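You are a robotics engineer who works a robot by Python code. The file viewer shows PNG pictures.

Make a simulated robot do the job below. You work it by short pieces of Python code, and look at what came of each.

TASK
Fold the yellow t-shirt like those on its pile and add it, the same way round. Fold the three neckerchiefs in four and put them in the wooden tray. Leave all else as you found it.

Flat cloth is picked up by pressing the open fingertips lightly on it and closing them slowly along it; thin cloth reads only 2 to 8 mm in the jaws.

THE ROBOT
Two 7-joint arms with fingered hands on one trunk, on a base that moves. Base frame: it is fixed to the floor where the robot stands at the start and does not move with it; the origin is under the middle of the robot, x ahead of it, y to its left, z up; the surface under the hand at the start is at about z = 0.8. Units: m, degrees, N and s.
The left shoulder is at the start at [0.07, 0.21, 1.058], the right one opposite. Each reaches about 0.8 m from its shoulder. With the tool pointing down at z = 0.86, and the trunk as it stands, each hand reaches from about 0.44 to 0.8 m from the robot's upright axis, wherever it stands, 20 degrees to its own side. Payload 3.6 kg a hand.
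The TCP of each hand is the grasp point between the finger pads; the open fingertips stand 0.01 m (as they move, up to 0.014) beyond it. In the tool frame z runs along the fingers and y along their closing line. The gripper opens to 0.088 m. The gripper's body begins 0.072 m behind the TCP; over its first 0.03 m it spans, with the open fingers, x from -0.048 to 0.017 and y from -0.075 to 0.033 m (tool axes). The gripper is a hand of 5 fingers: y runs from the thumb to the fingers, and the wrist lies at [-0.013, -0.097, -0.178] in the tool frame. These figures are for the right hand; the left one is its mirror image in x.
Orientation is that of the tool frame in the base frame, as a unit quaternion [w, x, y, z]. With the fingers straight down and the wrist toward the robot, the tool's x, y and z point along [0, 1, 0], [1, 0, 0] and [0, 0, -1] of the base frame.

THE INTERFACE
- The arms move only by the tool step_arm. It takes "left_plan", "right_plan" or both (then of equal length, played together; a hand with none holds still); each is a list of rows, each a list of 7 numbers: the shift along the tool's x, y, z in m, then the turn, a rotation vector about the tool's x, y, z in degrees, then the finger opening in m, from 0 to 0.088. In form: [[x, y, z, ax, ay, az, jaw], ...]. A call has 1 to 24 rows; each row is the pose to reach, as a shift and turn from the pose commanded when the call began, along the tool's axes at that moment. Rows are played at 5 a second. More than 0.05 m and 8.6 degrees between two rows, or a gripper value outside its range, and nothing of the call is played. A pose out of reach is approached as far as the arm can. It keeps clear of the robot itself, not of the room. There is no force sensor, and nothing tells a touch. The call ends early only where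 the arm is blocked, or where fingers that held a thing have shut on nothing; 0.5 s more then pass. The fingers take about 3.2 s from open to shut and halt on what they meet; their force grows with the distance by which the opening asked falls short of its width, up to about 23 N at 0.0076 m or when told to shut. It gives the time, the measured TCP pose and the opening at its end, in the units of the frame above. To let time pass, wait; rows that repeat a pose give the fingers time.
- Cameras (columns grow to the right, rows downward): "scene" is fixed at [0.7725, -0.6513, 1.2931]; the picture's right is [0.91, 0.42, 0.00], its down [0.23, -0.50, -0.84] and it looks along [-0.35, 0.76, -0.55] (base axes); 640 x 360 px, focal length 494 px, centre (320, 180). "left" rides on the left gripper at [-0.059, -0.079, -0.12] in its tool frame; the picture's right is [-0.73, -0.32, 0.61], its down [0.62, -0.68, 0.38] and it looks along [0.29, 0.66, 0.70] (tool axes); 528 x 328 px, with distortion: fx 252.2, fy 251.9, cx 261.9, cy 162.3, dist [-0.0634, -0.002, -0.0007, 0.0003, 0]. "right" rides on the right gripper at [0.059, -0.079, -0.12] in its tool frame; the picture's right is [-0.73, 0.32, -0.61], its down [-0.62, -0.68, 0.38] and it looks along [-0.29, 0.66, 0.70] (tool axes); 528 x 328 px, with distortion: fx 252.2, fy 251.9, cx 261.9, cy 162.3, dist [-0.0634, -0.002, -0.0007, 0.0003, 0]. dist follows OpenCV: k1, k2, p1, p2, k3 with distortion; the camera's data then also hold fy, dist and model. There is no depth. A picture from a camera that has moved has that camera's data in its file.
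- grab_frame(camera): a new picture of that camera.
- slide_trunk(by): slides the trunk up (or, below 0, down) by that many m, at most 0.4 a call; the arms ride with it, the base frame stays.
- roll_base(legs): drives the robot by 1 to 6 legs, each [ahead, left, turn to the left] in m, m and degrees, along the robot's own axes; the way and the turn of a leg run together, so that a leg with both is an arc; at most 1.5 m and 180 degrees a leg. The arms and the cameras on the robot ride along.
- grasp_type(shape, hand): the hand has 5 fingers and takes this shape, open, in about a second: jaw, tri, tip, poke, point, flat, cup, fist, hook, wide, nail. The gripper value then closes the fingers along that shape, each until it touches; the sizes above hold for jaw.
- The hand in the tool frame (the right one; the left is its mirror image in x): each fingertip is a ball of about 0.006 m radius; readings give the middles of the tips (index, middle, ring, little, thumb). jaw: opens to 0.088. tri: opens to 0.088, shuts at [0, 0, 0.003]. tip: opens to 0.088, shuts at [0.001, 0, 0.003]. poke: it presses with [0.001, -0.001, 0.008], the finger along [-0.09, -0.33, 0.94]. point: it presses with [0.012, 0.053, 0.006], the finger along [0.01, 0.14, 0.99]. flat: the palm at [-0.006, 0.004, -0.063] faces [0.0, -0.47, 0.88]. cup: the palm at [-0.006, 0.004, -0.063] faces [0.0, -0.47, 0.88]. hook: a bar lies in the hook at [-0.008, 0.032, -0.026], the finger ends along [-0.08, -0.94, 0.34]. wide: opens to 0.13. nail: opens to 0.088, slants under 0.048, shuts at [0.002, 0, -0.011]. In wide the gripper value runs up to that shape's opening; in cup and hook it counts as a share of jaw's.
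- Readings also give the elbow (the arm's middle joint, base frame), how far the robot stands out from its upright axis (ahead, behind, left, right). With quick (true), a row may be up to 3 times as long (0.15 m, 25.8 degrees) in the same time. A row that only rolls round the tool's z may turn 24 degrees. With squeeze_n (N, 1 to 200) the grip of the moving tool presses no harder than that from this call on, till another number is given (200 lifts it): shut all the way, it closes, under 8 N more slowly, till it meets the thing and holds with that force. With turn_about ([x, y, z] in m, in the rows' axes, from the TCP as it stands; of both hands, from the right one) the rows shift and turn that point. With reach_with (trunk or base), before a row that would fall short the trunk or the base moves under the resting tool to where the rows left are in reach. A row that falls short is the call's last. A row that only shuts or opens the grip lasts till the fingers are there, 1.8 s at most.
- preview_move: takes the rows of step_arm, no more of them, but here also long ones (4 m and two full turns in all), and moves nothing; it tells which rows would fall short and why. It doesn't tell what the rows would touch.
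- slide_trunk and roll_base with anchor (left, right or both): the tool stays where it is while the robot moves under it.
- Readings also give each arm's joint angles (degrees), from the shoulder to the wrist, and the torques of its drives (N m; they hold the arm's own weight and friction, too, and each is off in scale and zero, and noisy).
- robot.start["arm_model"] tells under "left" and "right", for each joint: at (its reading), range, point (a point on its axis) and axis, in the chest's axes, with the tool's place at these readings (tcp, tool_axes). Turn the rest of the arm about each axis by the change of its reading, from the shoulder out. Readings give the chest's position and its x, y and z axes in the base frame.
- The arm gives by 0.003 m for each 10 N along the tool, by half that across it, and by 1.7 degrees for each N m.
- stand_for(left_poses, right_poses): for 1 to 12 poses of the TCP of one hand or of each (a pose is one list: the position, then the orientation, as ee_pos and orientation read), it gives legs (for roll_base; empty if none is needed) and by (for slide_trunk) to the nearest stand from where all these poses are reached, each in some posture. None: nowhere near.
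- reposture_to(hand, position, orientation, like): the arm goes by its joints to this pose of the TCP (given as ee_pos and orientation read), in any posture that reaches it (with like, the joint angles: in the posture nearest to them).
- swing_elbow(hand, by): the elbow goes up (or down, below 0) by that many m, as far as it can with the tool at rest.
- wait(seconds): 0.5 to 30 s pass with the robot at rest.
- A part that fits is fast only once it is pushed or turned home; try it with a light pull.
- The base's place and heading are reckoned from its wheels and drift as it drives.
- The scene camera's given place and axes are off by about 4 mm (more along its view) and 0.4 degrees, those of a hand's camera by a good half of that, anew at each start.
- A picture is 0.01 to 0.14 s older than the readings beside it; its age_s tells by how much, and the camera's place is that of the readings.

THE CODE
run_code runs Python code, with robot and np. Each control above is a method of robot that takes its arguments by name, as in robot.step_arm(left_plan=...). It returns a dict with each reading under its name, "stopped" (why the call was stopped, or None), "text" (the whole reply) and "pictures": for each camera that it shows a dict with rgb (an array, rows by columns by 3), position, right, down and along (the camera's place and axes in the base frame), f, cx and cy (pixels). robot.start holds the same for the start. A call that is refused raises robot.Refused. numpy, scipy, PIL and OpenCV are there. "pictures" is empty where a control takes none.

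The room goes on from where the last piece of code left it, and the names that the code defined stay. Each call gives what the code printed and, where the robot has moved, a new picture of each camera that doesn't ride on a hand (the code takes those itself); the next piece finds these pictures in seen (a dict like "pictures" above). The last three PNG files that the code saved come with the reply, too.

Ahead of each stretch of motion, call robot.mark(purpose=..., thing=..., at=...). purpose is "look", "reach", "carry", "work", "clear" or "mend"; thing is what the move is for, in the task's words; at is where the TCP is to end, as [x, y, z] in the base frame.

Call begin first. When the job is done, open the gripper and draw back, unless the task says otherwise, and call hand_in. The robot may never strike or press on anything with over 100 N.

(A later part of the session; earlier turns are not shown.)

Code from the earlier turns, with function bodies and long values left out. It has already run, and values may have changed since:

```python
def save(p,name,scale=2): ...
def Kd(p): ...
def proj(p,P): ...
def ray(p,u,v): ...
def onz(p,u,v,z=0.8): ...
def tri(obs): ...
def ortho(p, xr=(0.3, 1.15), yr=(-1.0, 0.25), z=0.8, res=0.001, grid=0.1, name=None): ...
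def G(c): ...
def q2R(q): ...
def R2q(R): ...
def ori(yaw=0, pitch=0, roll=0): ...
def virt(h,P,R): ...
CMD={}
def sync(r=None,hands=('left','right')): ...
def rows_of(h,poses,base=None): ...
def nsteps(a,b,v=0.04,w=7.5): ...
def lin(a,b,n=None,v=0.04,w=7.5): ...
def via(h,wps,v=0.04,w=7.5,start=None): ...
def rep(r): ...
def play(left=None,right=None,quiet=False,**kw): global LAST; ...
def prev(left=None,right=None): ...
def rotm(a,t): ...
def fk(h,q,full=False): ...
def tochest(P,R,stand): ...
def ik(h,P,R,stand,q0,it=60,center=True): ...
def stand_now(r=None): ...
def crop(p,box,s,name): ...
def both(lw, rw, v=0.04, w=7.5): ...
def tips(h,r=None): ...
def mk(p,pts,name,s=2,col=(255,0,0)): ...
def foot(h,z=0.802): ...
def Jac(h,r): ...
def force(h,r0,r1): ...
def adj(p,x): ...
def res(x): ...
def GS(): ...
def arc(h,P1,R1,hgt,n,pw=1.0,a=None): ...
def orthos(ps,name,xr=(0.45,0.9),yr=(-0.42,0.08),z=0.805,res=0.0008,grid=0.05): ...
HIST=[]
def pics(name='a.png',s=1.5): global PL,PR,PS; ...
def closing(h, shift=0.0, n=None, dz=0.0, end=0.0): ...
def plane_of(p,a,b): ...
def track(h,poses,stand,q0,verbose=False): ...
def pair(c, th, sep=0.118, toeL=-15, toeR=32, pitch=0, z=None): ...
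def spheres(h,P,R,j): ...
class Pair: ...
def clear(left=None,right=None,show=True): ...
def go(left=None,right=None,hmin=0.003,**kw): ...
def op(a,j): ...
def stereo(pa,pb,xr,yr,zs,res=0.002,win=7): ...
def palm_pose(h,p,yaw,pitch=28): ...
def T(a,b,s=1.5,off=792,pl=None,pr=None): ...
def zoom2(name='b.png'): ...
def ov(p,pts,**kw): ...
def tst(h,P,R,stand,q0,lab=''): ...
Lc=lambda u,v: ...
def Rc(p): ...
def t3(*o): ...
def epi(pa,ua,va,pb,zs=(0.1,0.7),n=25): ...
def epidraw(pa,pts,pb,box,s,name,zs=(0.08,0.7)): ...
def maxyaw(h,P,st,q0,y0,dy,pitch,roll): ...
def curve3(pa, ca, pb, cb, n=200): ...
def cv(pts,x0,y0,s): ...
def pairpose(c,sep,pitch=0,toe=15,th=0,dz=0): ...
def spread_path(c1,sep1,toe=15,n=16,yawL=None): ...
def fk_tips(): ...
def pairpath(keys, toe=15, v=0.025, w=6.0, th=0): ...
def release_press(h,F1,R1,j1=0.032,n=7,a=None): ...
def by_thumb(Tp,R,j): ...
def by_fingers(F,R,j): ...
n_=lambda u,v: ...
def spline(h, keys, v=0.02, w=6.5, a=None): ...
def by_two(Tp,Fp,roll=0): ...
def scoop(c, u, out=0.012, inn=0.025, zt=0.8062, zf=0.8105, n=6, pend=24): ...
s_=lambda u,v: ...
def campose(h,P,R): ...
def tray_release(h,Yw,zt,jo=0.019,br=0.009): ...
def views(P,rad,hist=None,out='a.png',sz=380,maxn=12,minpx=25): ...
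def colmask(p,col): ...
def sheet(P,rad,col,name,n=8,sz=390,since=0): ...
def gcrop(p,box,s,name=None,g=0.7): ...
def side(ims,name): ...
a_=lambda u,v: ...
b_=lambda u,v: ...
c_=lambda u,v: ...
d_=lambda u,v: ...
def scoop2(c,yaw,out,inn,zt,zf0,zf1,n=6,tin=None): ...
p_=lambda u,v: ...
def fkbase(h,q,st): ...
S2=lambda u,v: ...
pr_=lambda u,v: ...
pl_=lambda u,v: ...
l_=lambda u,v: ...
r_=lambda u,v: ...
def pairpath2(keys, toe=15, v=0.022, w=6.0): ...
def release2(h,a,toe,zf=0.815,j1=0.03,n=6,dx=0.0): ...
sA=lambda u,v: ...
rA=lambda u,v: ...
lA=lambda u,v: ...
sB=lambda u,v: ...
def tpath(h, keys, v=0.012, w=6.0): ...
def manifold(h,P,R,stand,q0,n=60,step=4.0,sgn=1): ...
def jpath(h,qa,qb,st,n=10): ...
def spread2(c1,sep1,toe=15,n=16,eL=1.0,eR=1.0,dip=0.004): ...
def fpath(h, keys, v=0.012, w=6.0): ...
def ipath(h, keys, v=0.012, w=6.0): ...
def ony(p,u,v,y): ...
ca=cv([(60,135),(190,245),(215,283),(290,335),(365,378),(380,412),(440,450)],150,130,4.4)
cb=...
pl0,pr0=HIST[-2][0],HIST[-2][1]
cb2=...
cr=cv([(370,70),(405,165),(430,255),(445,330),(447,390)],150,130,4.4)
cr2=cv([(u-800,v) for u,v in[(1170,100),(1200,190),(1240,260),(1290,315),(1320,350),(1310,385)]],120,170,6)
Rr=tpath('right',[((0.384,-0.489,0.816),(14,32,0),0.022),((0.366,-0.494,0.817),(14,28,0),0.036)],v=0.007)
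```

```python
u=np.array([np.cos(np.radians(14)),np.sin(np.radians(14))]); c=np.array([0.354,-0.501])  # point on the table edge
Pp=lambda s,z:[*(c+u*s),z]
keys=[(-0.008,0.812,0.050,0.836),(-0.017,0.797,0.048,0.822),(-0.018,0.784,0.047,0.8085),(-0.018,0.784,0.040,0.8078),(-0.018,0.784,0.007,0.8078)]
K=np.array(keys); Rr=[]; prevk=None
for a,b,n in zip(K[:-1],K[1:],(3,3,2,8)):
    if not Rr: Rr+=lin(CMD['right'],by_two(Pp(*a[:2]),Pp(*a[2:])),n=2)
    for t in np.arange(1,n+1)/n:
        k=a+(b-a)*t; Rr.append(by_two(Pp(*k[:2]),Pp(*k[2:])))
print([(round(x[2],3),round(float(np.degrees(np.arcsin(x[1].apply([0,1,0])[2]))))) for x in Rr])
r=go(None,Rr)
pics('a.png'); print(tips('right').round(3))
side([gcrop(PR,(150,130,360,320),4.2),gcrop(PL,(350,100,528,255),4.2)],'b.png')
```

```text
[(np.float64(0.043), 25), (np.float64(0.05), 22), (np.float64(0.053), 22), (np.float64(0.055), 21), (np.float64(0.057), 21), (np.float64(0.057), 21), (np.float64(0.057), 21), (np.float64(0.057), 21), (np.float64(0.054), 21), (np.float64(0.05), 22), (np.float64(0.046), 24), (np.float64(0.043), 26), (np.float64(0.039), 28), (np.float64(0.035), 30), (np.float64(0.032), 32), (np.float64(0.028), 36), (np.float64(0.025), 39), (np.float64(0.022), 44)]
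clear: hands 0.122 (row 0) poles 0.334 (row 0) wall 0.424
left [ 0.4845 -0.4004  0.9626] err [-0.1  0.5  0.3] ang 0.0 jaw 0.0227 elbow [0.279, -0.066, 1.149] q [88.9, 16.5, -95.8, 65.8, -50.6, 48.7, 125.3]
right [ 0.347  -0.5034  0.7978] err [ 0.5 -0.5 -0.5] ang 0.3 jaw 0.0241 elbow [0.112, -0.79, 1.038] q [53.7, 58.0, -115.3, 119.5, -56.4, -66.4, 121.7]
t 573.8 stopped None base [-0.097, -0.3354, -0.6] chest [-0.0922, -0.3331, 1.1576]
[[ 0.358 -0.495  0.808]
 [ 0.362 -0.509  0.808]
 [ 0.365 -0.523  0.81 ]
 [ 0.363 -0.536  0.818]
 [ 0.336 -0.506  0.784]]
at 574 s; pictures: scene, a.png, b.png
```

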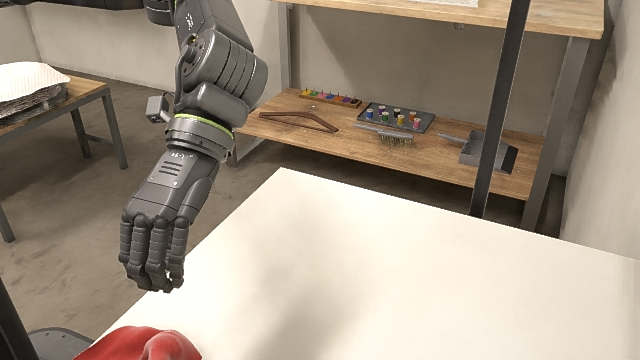

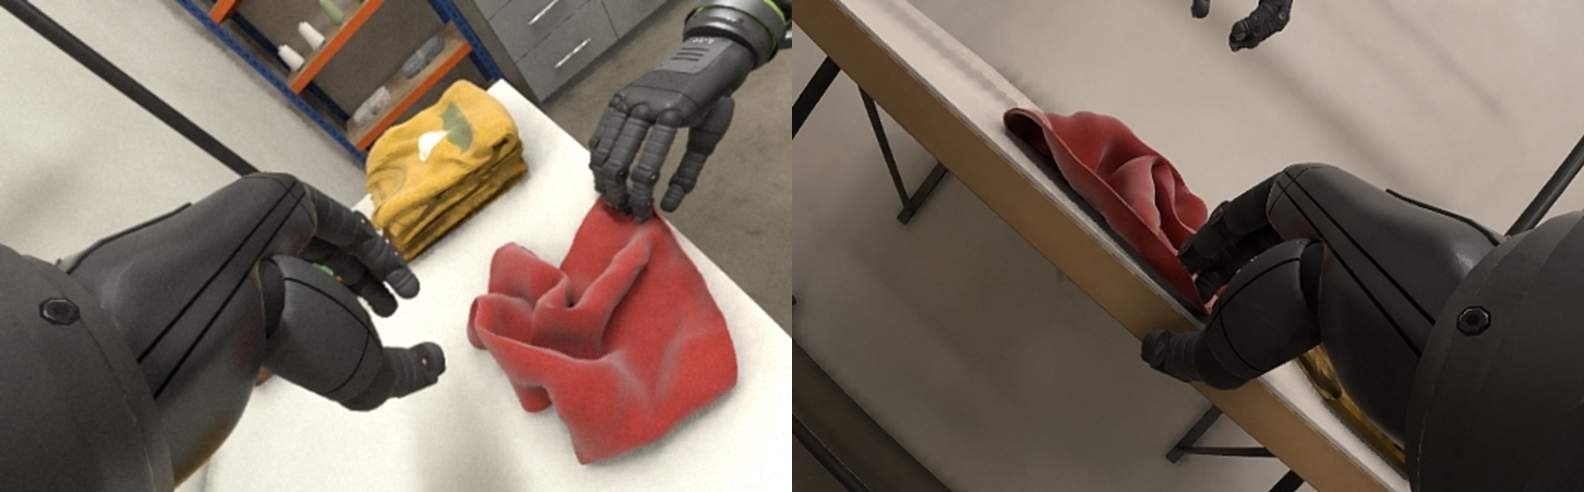

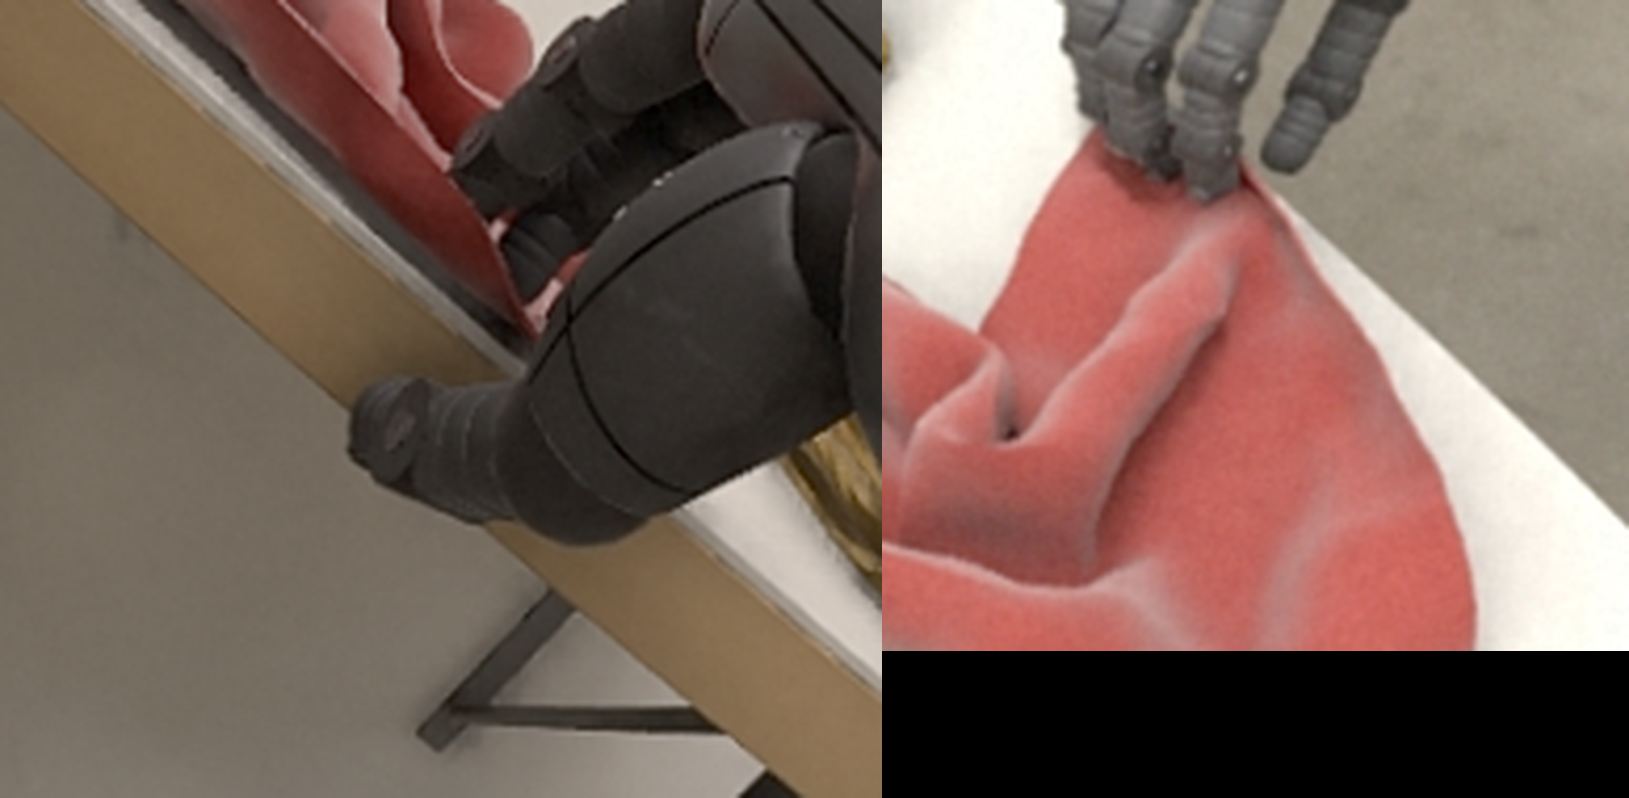

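```python
a=CMD['right']; k1=by_two(Pp(-0.020,0.795),Pp(0.010,0.826)); k2=by_two(Pp(-0.018,0.790),Pp(0.036,0.824))
Rr=lin(a,k1,n=3)+lin(k1,k2,n=4)
r=go(None,Rr)
pics('a.png'); print(tips('right').round(3))
side([gcrop(PR,(150,110,360,320),3.8),gcrop(PL,(350,100,528,255),4.4)],'b.png')
orthos([PL],'c.png',xr=(0.32,0.52),yr=(-0.60,-0.38),z=0.806,res=0.0003,grid=0.02)
```

```text
clear: hands 0.146 (row 6) poles 0.334 (row 0) wall 0.424
left [ 0.4844 -0.4004  0.9626] err [-0.2  0.5  0.3] ang 0.1 jaw 0.0227 elbow [0.279, -0.066, 1.149] q [88.8, 16.5, -95.9, 65.8, -50.6, 48.6, 125.2]
right [ 0.3617 -0.4994  0.8103] err [ 0.7 -0.2  0.5] ang 0.5 jaw 0.0493 elbow [0.124, -0.793, 1.062] q [61.6, 58.9, -113.9, 124.3, -35.1, -60.0, 110.5]
t 575.8 stopped None base [-0.097, -0.3354, -0.6] chest [-0.0921, -0.333, 1.1587]
[[ 0.386 -0.488  0.825]
 [ 0.392 -0.501  0.825]
 [ 0.394 -0.516  0.827]
 [ 0.392 -0.529  0.837]
 [ 0.336 -0.506  0.792]]
at 576 s; pictures: scene, a.png, b.png, c.png
```

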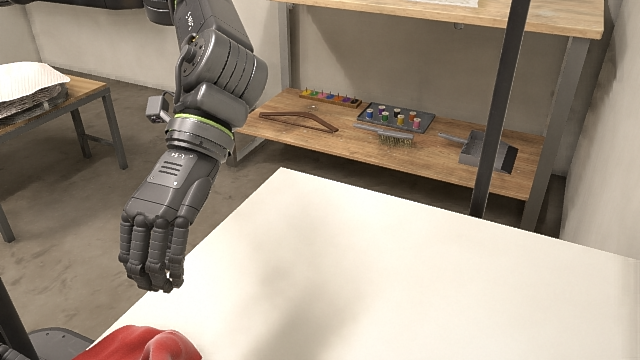

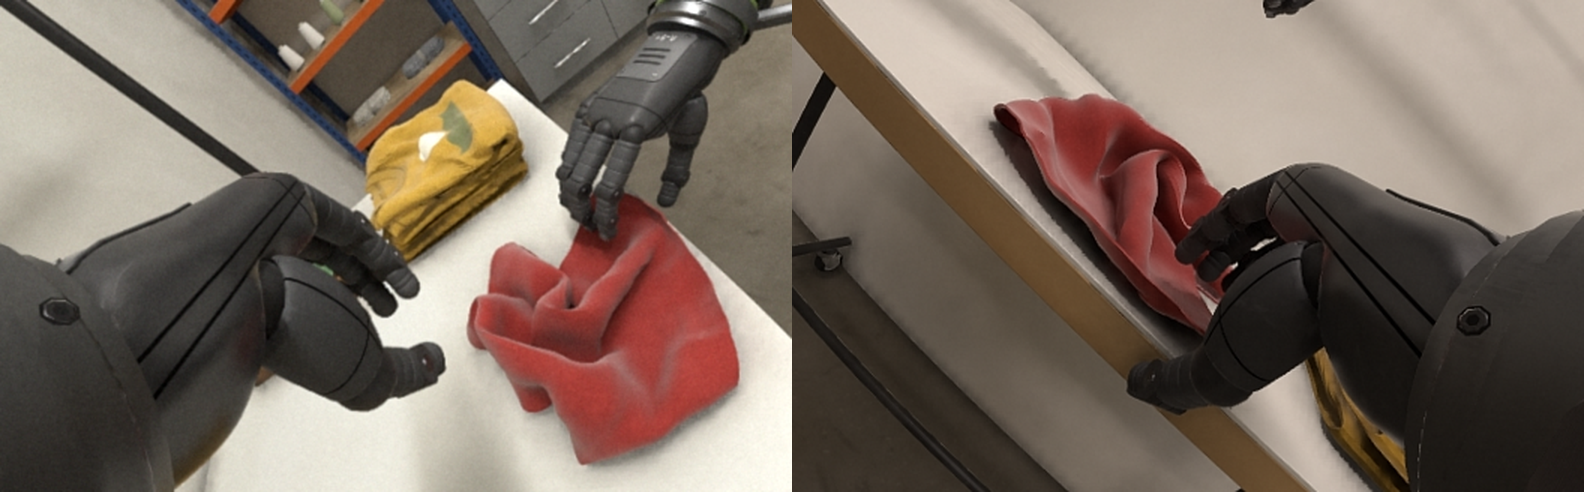

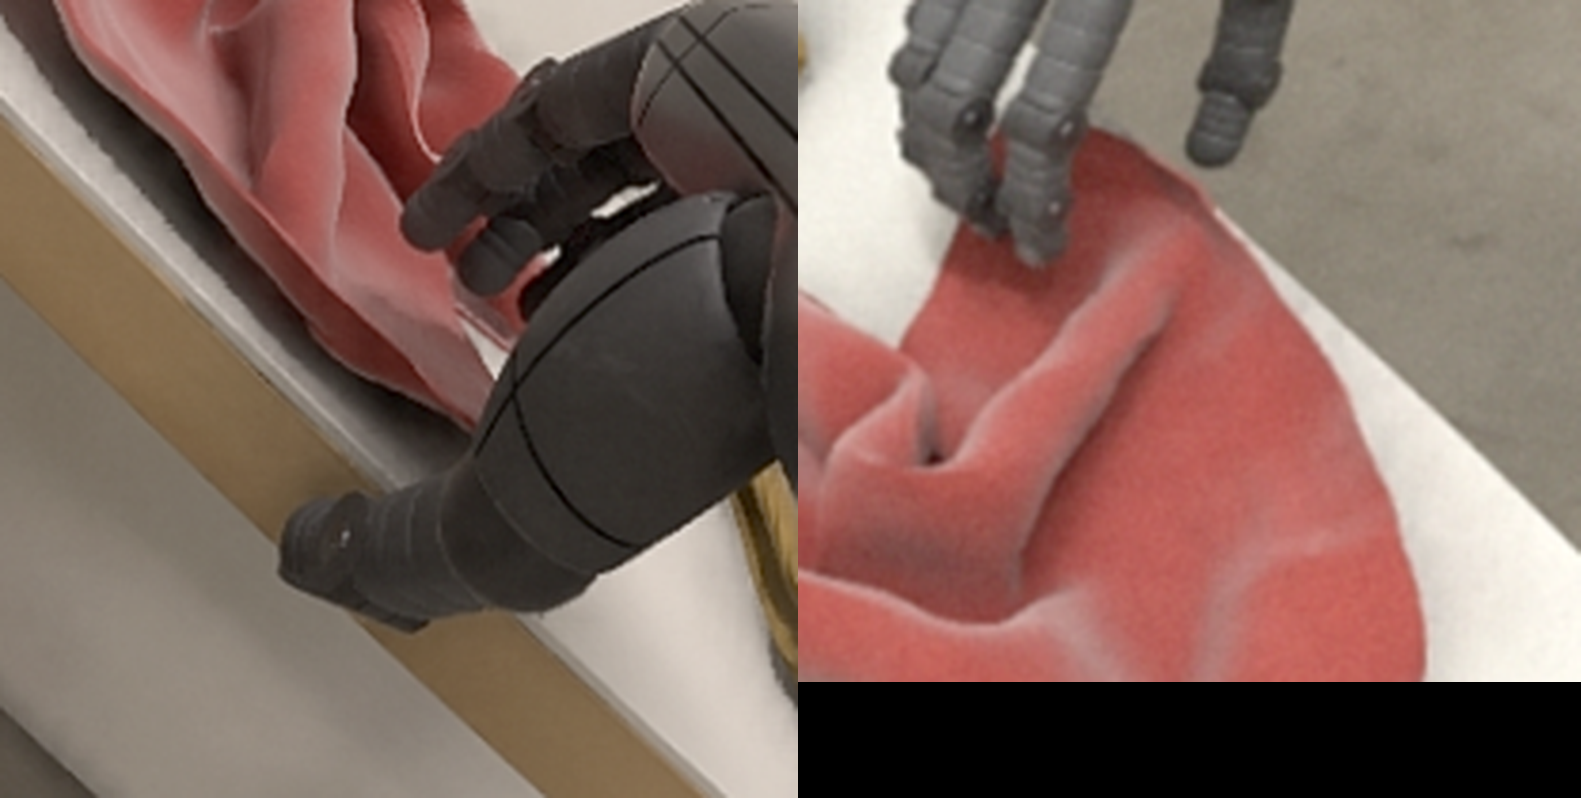

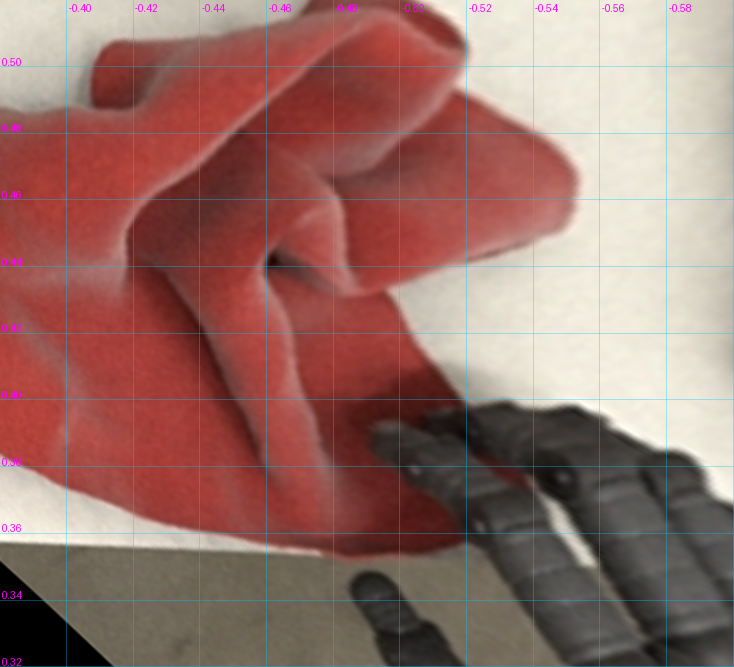

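```python
K=np.array([(-0.018,0.790,0.036,0.824),(-0.018,0.782,0.036,0.8072),(-0.018,0.782,0.008,0.807)]); Rr=[]
for a,b,n in zip(K[:-1],K[1:],(3,8)):
    for t in np.arange(1,n+1)/n:
        k=a+(b-a)*t; Rr.append(by_two(Pp(*k[:2]),Pp(*k[2:])))
r=go(None,Rr)
pics('a.png'); print(tips('right').round(3))
side([gcrop(PR,(150,110,360,320),3.8),gcrop(PL,(350,100,528,255),4.4)],'b.png')
```

```text
clear: hands 0.149 (row 0) poles 0.334 (row 0) wall 0.424
left [ 0.4845 -0.4004  0.9626] err [-0.1  0.5  0.3] ang 0.0 jaw 0.0227 elbow [0.279, -0.066, 1.149] q [88.8, 16.5, -95.8, 65.7, -50.6, 48.7, 125.2]
right [ 0.3475 -0.503   0.7972] err [ 0.6 -0.2  0.3] ang 0.3 jaw 0.0224 elbow [0.112, -0.789, 1.035] q [52.9, 57.5, -114.8, 119.1, -56.7, -67.2, 121.8]
t 578.6 stopped None base [-0.097, -0.3354, -0.6] chest [-0.0922, -0.333, 1.1579]
[[ 0.359 -0.494  0.807]
 [ 0.364 -0.507  0.808]
 [ 0.364 -0.523  0.808]
 [ 0.361 -0.537  0.816]
 [ 0.34  -0.505  0.788]]
at 579 s; pictures: scene, a.png, b.png
```

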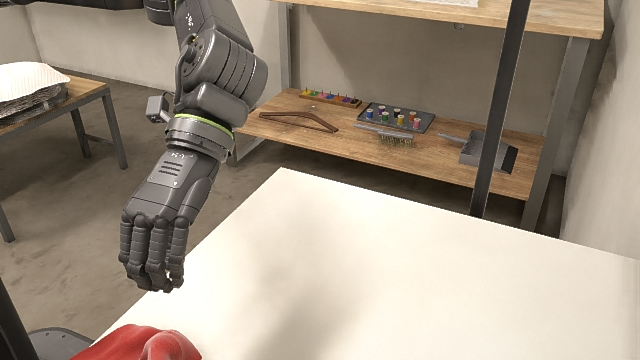

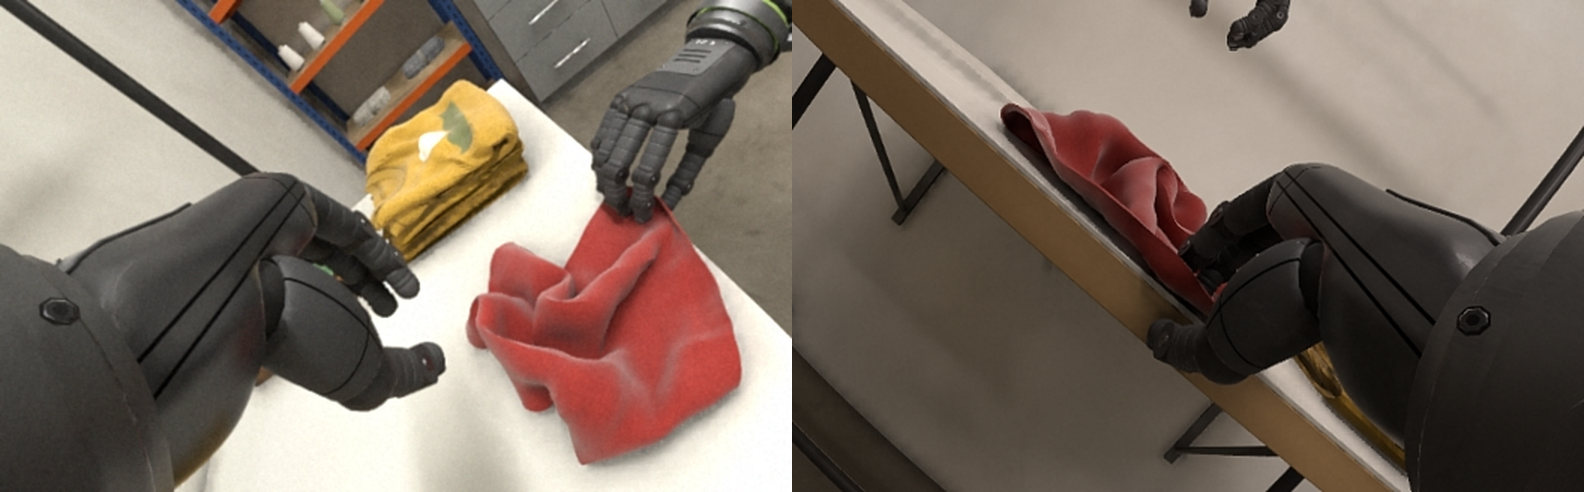

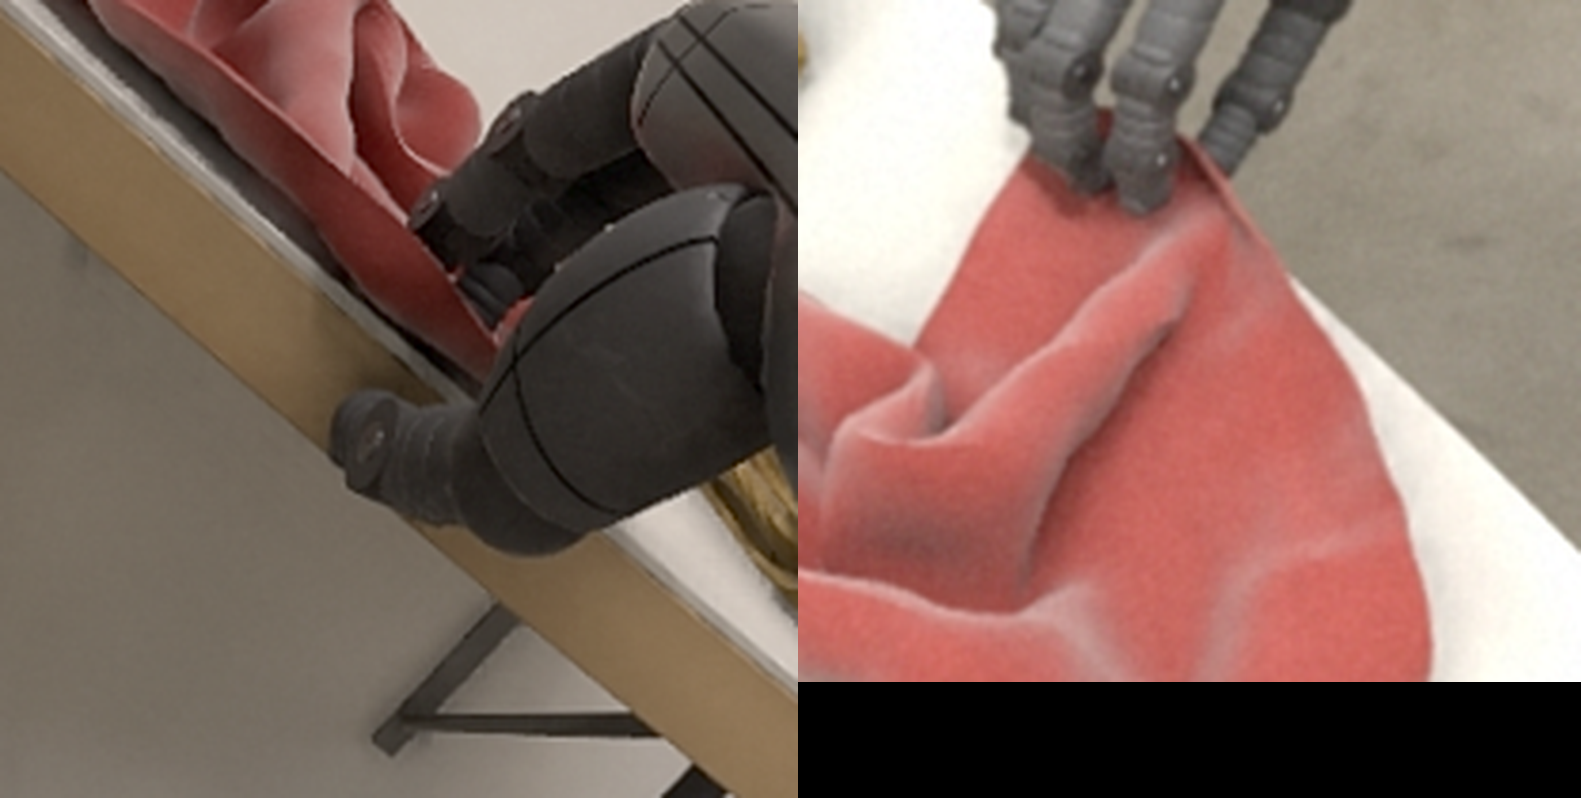

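```python
ca=cv([(290,120),(350,180),(410,232),(455,290),(497,345)],150,110,3.8)
cb=cv([(u-798,v) for u,v in[(1150,110),(1185,137),(1215,170),(1245,215),(1275,260),(1310,315),(1350,375),(1380,450)]],350,100,4.4)
for o in curve3(PR,ca,PL,cb): print(o)
print([onz(PL,*c,0.80).round(3) for c in cv([(u-798,v) for u,v in[(1293,277),(1450,425)]],350,100,4.4)])
print(curve3(PR,cv([(250,250),(380,350),(470,420)],150,110,3.8),PL,cv([(u-798,v) for u,v in[(1000,10),(1293,277),(1450,425)]],350,100,4.4)))
print(proj(PL,tips('right')).round(1), (proj(PL,tips('right'))+0.5-[350,100])*4.4+[798,0])
```

```text
(array([ 0.3544, -0.462 ,  0.8183]), 0.0001, 86)
(array([ 0.3507, -0.4759,  0.8177]), 0.0, 59)
(array([ 0.3489, -0.4885,  0.8178]), 0.0, 31)
(array([ 0.348 , -0.5   ,  0.8157]), 0.0001, 9)
(array([ 0.3465, -0.5092,  0.8124]), 0.0018, 0)
[array([ 0.353, -0.454,  0.8  ]), array([ 0.355, -0.407,  0.8  ])]
[(array([ 0.352 , -0.4712,  0.7983]), 0.0001, 83), (array([ 0.3511, -0.4976,  0.7998]), 0.0001, 59), (array([ 0.3504, -0.5164,  0.8009]), 0.0002, 43)]
[[428.4 140.2]
 [417.  136.4]
 [408.7 129.3]
 [402.4 117.8]
 [441.9 134.3]] [[1145.27826812  178.8792343 ]
 [1094.96084602  162.31731489]
 [1058.61093846  131.26339311]
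 [1030.9303782    80.7383818 ]
 [1204.75339071  153.10990078]]
at 579 s; pictures: none, as the robot has not moved
```

```python
K=np.array([(-0.018,0.782,0.008,0.807),(-0.0125,0.789,0.0075,0.8078),(-0.0105,0.796,0.007,0.8105),(-0.0075,0.803,0.0065,0.8155),(-0.002,0.8082,0.0062,0.8177)]); Rr=[]
for a,b,n in zip(K[:-1],K[1:],(2,2,2,2)):
    for t in np.arange(1,n+1)/n:
        k=a+(b-a)*t; Rr.append(by_two(Pp(*k[:2]),Pp(*k[2:])))
Rr[-1]=(Rr[-1][0],Rr[-1][1],0.0); Rr+=[Rr[-1]]*2
print([(round(x[2],3),round(float(np.degrees(np.arcsin(x[1].apply([0,1,0])[2]))))) for x in Rr])
r=go(None,Rr)
pics('a.png'); print(tips('right').round(3))
side([gcrop(PR,(190,130,350,290),5),gcrop(PL,(350,100,528,255),4.4)],'b.png')
```

```text
[(np.float64(0.019), 44), (np.float64(0.015), 43), (np.float64(0.013), 42), (np.float64(0.01), 40), (np.float64(0.008), 41), (np.float64(0.006), 42), (np.float64(0.003), 45), (0.0, 49), (0.0, 49), (0.0, 49)]
clear: hands 0.176 (row 5) poles 0.334 (row 0) wall 0.424
left [ 0.4836 -0.4006  0.9631] err [-1.   0.3  0.8] ang 0.1 jaw 0.0227 elbow [0.279, -0.066, 1.149] q [88.8, 16.4, -95.8, 65.5, -50.5, 48.8, 125.1]
right [ 0.351  -0.5015  0.8151] err [-2.6 -0.4 -0. ] ang 0.4 jaw 0.0119 elbow [0.108, -0.79, 1.033] q [51.3, 57.8, -112.8, 119.1, -61.4, -69.0, 122.7]
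t 580.8 stopped None base [-0.0971, -0.3354, -0.6] chest [-0.0938, -0.3332, 1.1581]
[[ 0.357 -0.495  0.82 ]
 [ 0.363 -0.508  0.823]
 [ 0.362 -0.523  0.821]
 [ 0.357 -0.538  0.828]
 [ 0.345 -0.502  0.804]]
at 581 s; pictures: scene, a.png, b.png
```

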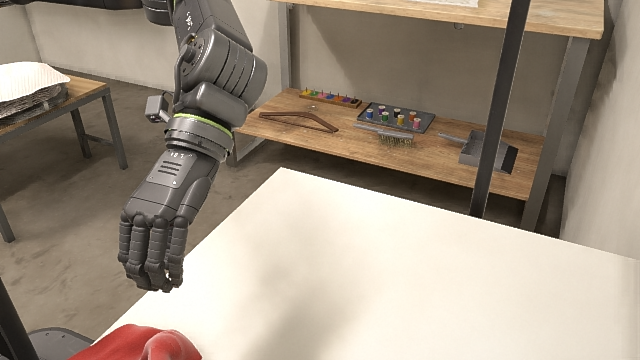

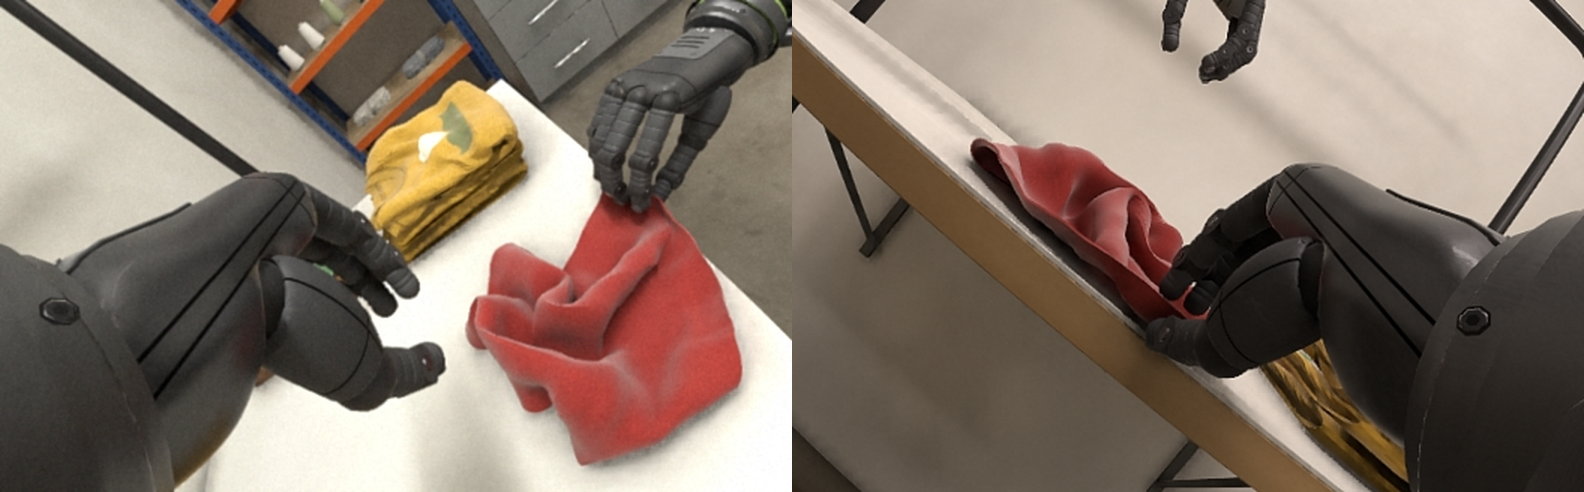

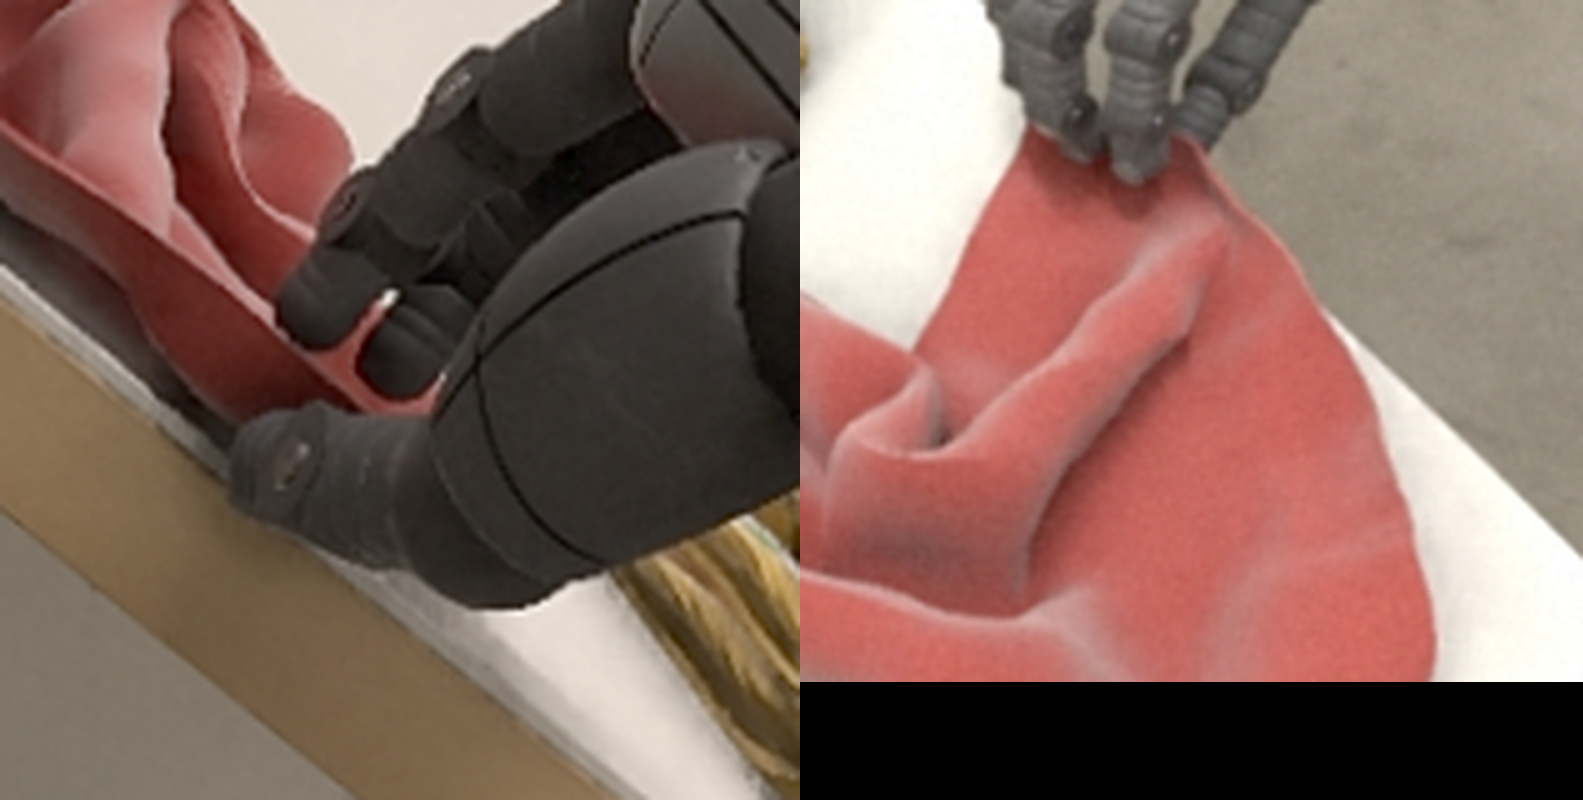

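```python
K=np.array([(-0.018,0.801,0.008,0.819),(-0.019,0.799,0.022,0.817),(-0.019,0.797,0.024,0.8073),(-0.019,0.800,0.003,0.8075),(-0.0122,0.8045,0.0003,0.8085)]); Rr=[by_two(Pp(*K[0,:2]),Pp(*K[0,2:]))]
Rr=lin(CMD['right'],Rr[0],n=3)
for a,b,n in zip(K[:-1],K[1:],(3,2,6,2)):
    for t in np.arange(1,n+1)/n:
        k=a+(b-a)*t; Rr.append(by_two(Pp(*k[:2]),Pp(*k[2:])))
Rr[-1]=(Rr[-1][0],Rr[-1][1],0.0); Rr+=[Rr[-1]]*2
print([(round(x[2],3),round(float(np.degrees(np.arcsin(x[1].apply([0,1,0])[2]))))) for x in Rr])
r=go(None,Rr)
if r['stopped']: sync()
pics('a.png'); print(tips('right').round(3))
side([gcrop(PR,(190,130,350,290),5),gcrop(PL,(350,100,528,255),4.4)],'b.png')
```

```text
[(np.float64(0.006), 44), (np.float64(0.013), 40), (np.float64(0.019), 35), (np.float64(0.023), 30), (np.float64(0.028), 27), (np.float64(0.032), 24), (np.float64(0.032), 19), (np.float64(0.032), 13), (np.float64(0.028), 14), (np.float64(0.025), 15), (np.float64(0.021), 15), (np.float64(0.018), 16), (np.float64(0.014), 17), (np.float64(0.011), 19), (np.float64(0.006), 18), (0.0, 18), (0.0, 18), (0.0, 18)]
clear: hands 0.146 (row 7) poles 0.334 (row 0) wall 0.424
left [ 0.4845 -0.4004  0.9626] err [-0.1  0.5  0.3] ang 0.1 jaw 0.0227 elbow [0.279, -0.066, 1.149] q [88.9, 16.6, -95.8, 65.8, -50.6, 48.7, 125.3]
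right [ 0.3476 -0.5031  0.81  ] err [ 0.3 -0.4  0.4] ang 0.4 jaw 0.0056 elbow [0.129, -0.798, 1.085] q [69.2, 60.4, -113.9, 128.7, -9.8, -56.2, 97.2]
t 587.4 stopped None base [-0.097, -0.3354, -0.6] chest [-0.092, -0.333, 1.1578]
[[ 0.354 -0.492  0.81 ]
 [ 0.357 -0.511  0.81 ]
 [ 0.357 -0.524  0.811]
 [ 0.358 -0.537  0.821]
 [ 0.35  -0.501  0.813]]
at 587 s; pictures: scene, a.png, b.png
```

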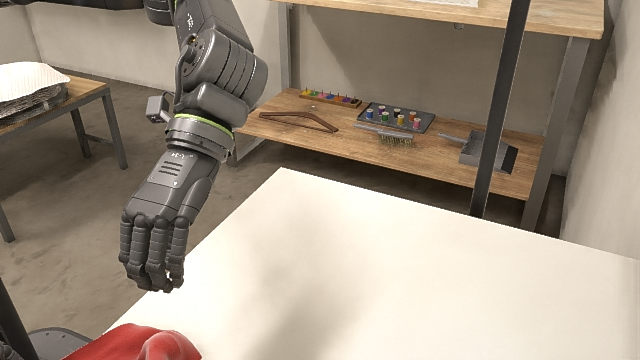

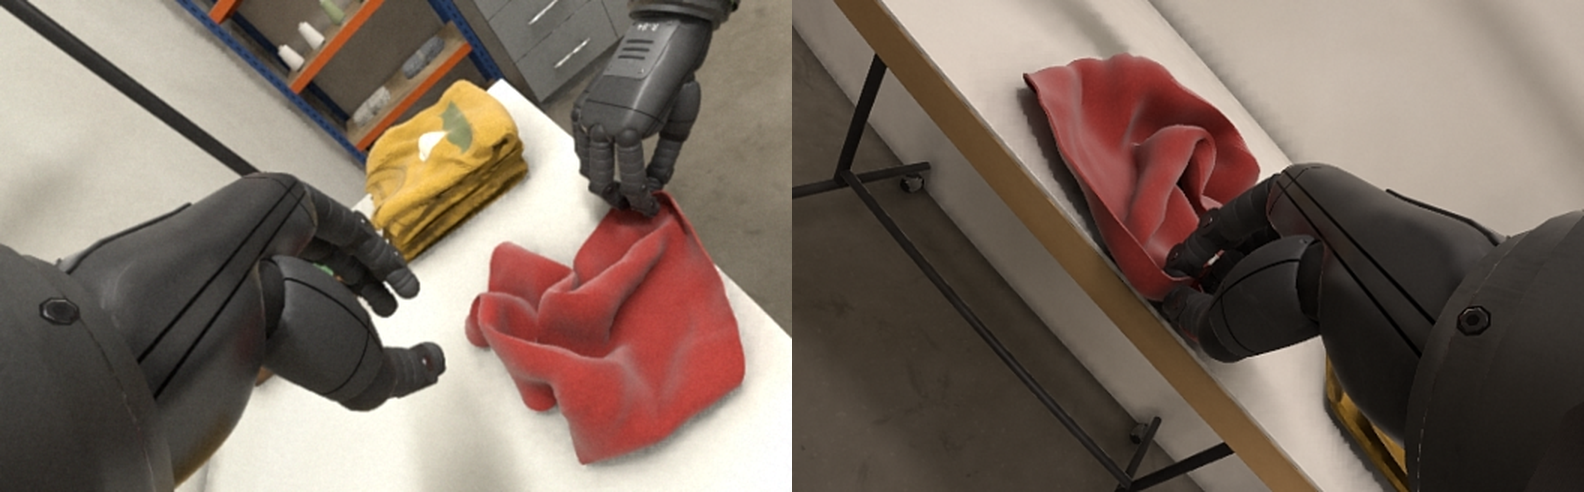

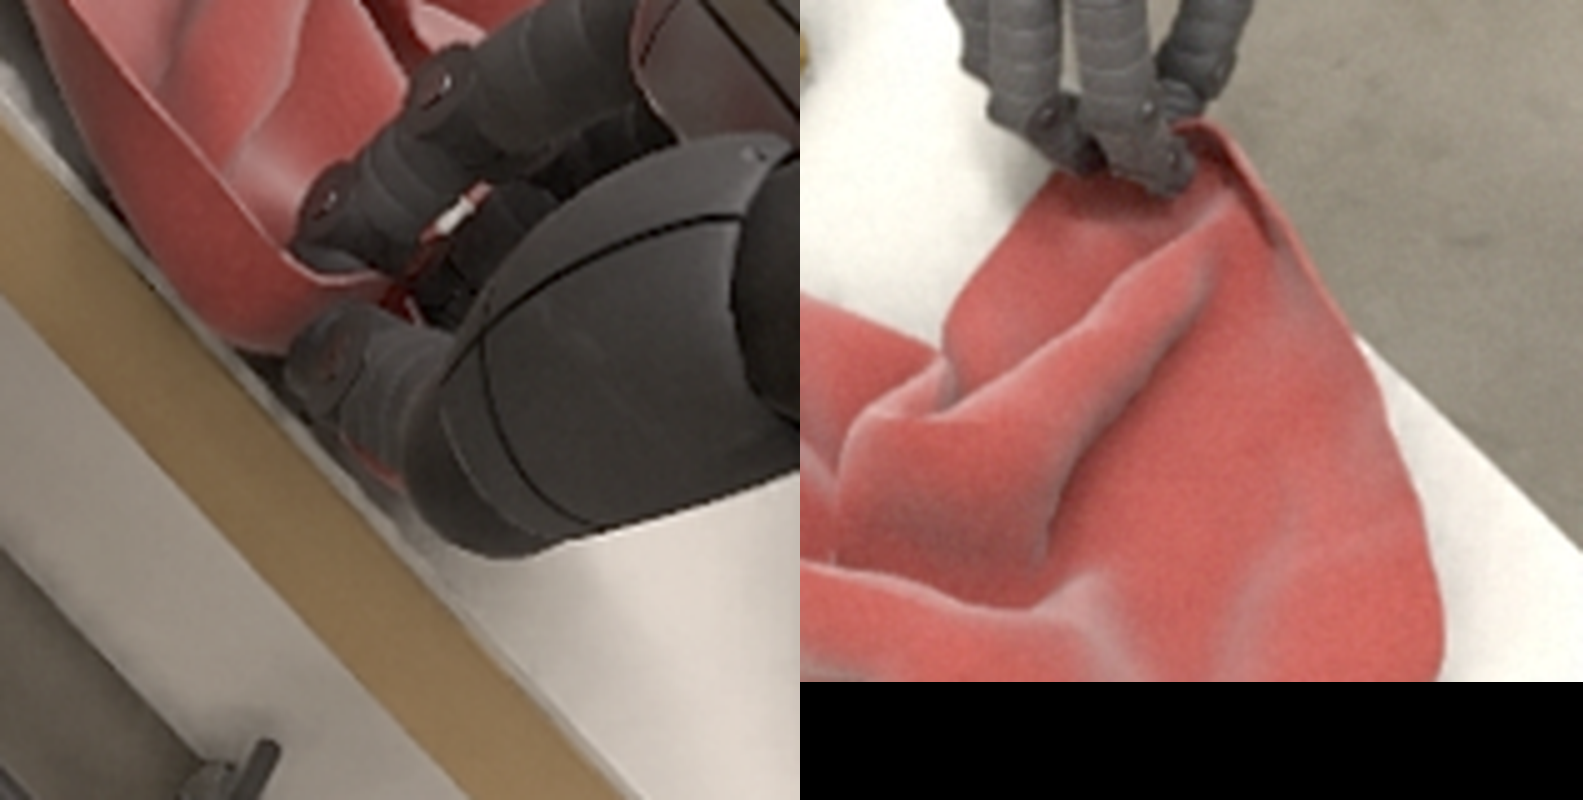

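```python
Q0=CMD['right'][0]
Rr=spline('right',[(Q0,(14,18,0),0),((0.333,-0.503,0.813),(12,27,0),0),((0.316,-0.503,0.815),(10,36,0),0)],v=0.007,w=4)
r=go(None,Rr)
if r['stopped']: sync()
pics('a.png'); print(tips('right').round(3))
side([gcrop(PR,(190,130,350,290),5),gcrop(PL,(350,90,528,255),4.4)],'b.png')
```

```text
clear: hands 0.161 (row 0) poles 0.334 (row 0) wall 0.424
left [ 0.4844 -0.4004  0.9626] err [-0.2  0.5  0.3] ang 0.0 jaw 0.0227 elbow [0.279, -0.066, 1.149] q [88.8, 16.5, -95.8, 65.7, -50.6, 48.7, 125.2]
right [ 0.3161 -0.503   0.8156] err [0.1 0.  0.6] ang 0.2 jaw 0.0024 elbow [0.101, -0.8, 1.046] q [53.6, 61.0, -113.7, 130.7, -44.3, -70.7, 110.9]
t 589.3 stopped None base [-0.097, -0.3354, -0.6] chest [-0.0923, -0.333, 1.1578]
[[ 0.325 -0.498  0.819]
 [ 0.323 -0.512  0.817]
 [ 0.323 -0.524  0.817]
 [ 0.319 -0.538  0.826]
 [ 0.318 -0.502  0.819]]
at 589 s; pictures: scene, a.png, b.png
```

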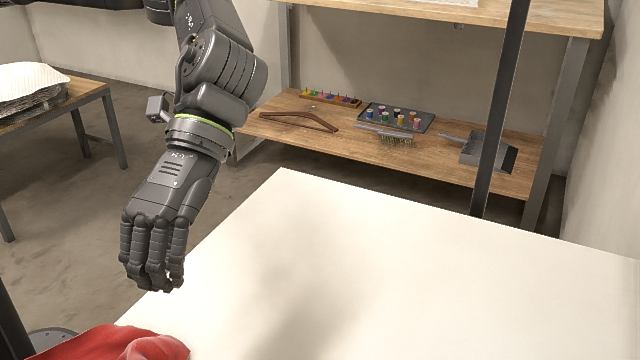

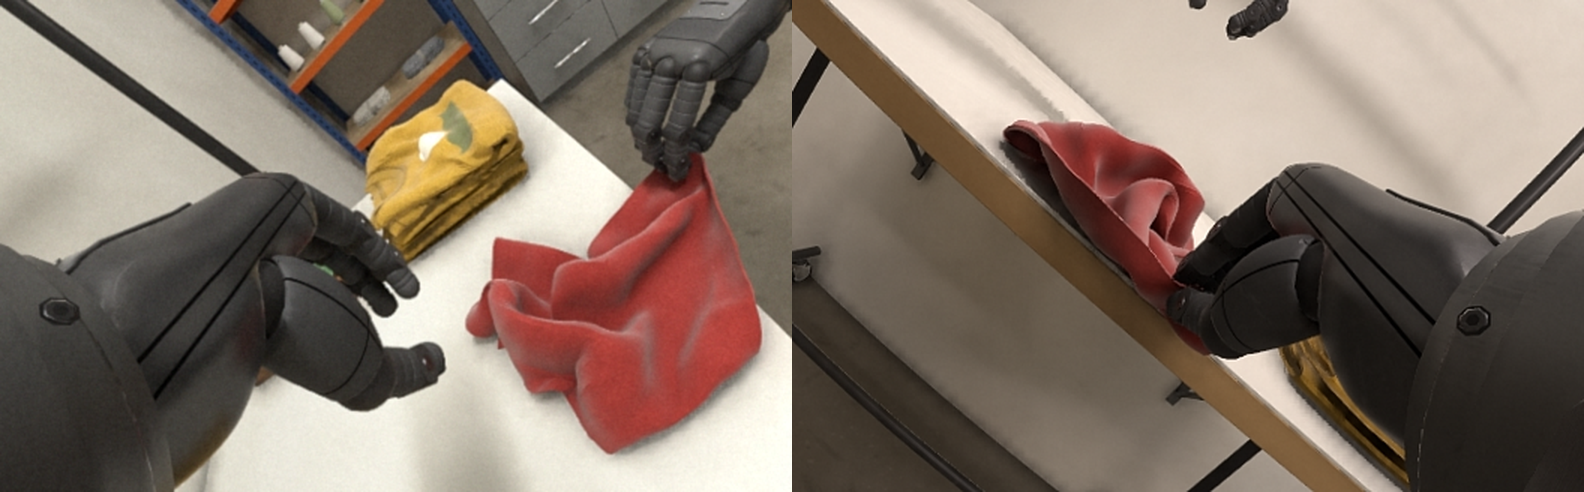

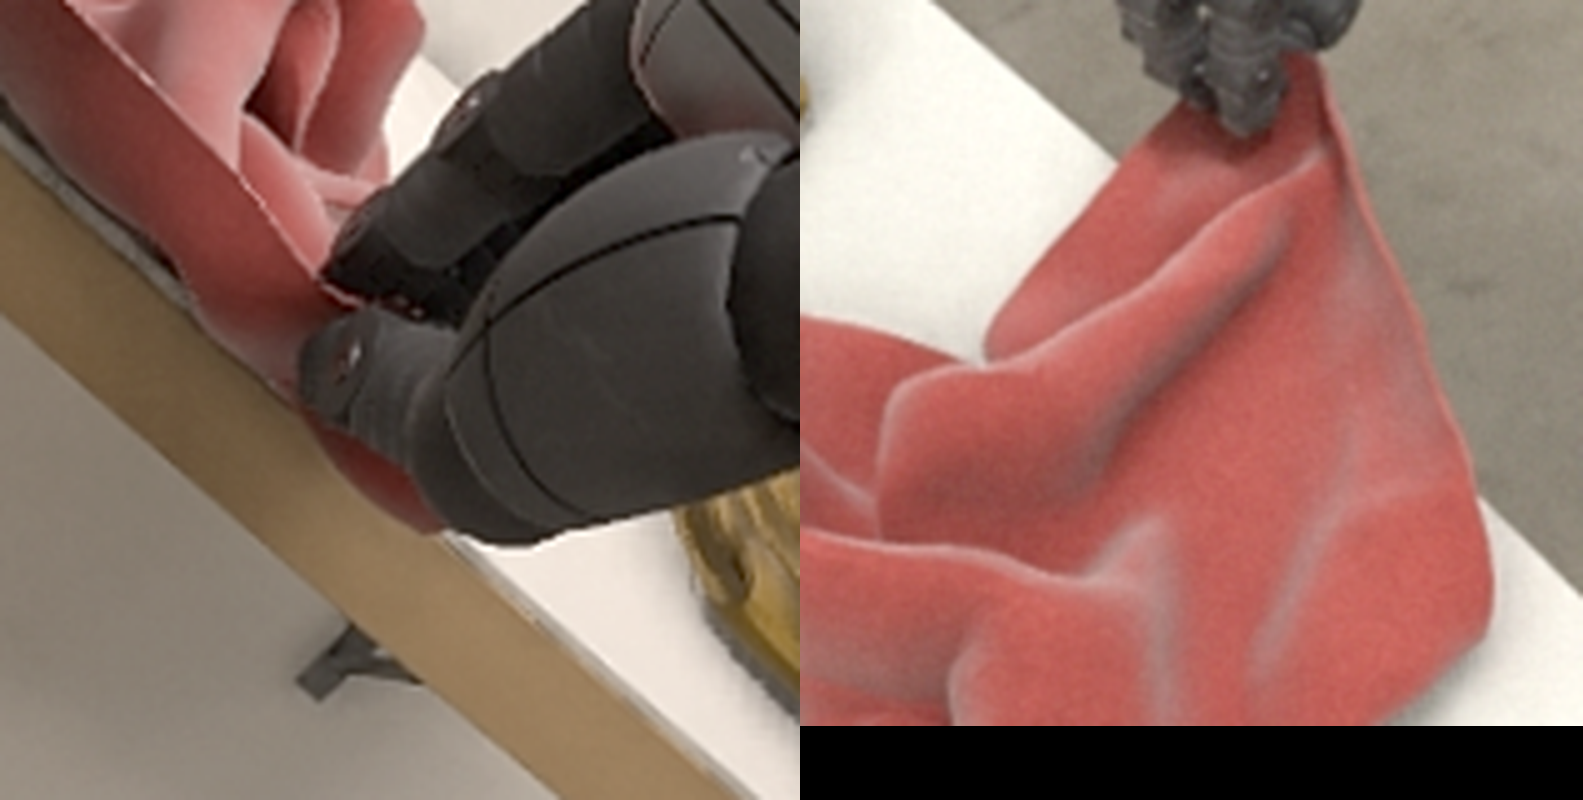

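```python
Rr=tpath('right',[((0.309,-0.502,0.803),(6,42,0),0.016),((0.309,-0.497,0.794),(0,46,0),0.034)],v=0.006)
r=go(None,Rr)
if r['stopped']: sync()
pics('a.png'); print(tips('right').round(3))
side([gcrop(PR,(160,130,350,310),4.4),gcrop(PL,(350,80,528,255),4.4)],'b.png')
orthos([PL],'c.png',xr=(0.28,0.48),yr=(-0.60,-0.38),z=0.808,res=0.0003,grid=0.02)
```

```text
clear: hands 0.184 (row 7) poles 0.334 (row 0) wall 0.424
left [ 0.4843 -0.4003  0.9626] err [-0.3  0.6  0.3] ang 0.1 jaw 0.0227 elbow [0.279, -0.066, 1.149] q [88.9, 16.5, -95.8, 65.7, -50.5, 48.8, 125.2]
right [ 0.3236 -0.4969  0.8134] err [0.4 0.1 0.4] ang 0.2 jaw 0.0311 elbow [0.078, -0.774, 0.983] q [32.4, 53.6, -95.1, 124.7, -55.7, -81.2, 107.2]
t 591.2 stopped None base [-0.097, -0.3354, -0.6] chest [-0.0925, -0.3329, 1.1573]
[[ 0.342 -0.492  0.828]
 [ 0.342 -0.507  0.828]
 [ 0.341 -0.52   0.83 ]
 [ 0.334 -0.533  0.838]
 [ 0.31  -0.498  0.794]]
at 591 s; pictures: scene, a.png, b.png, c.png
```

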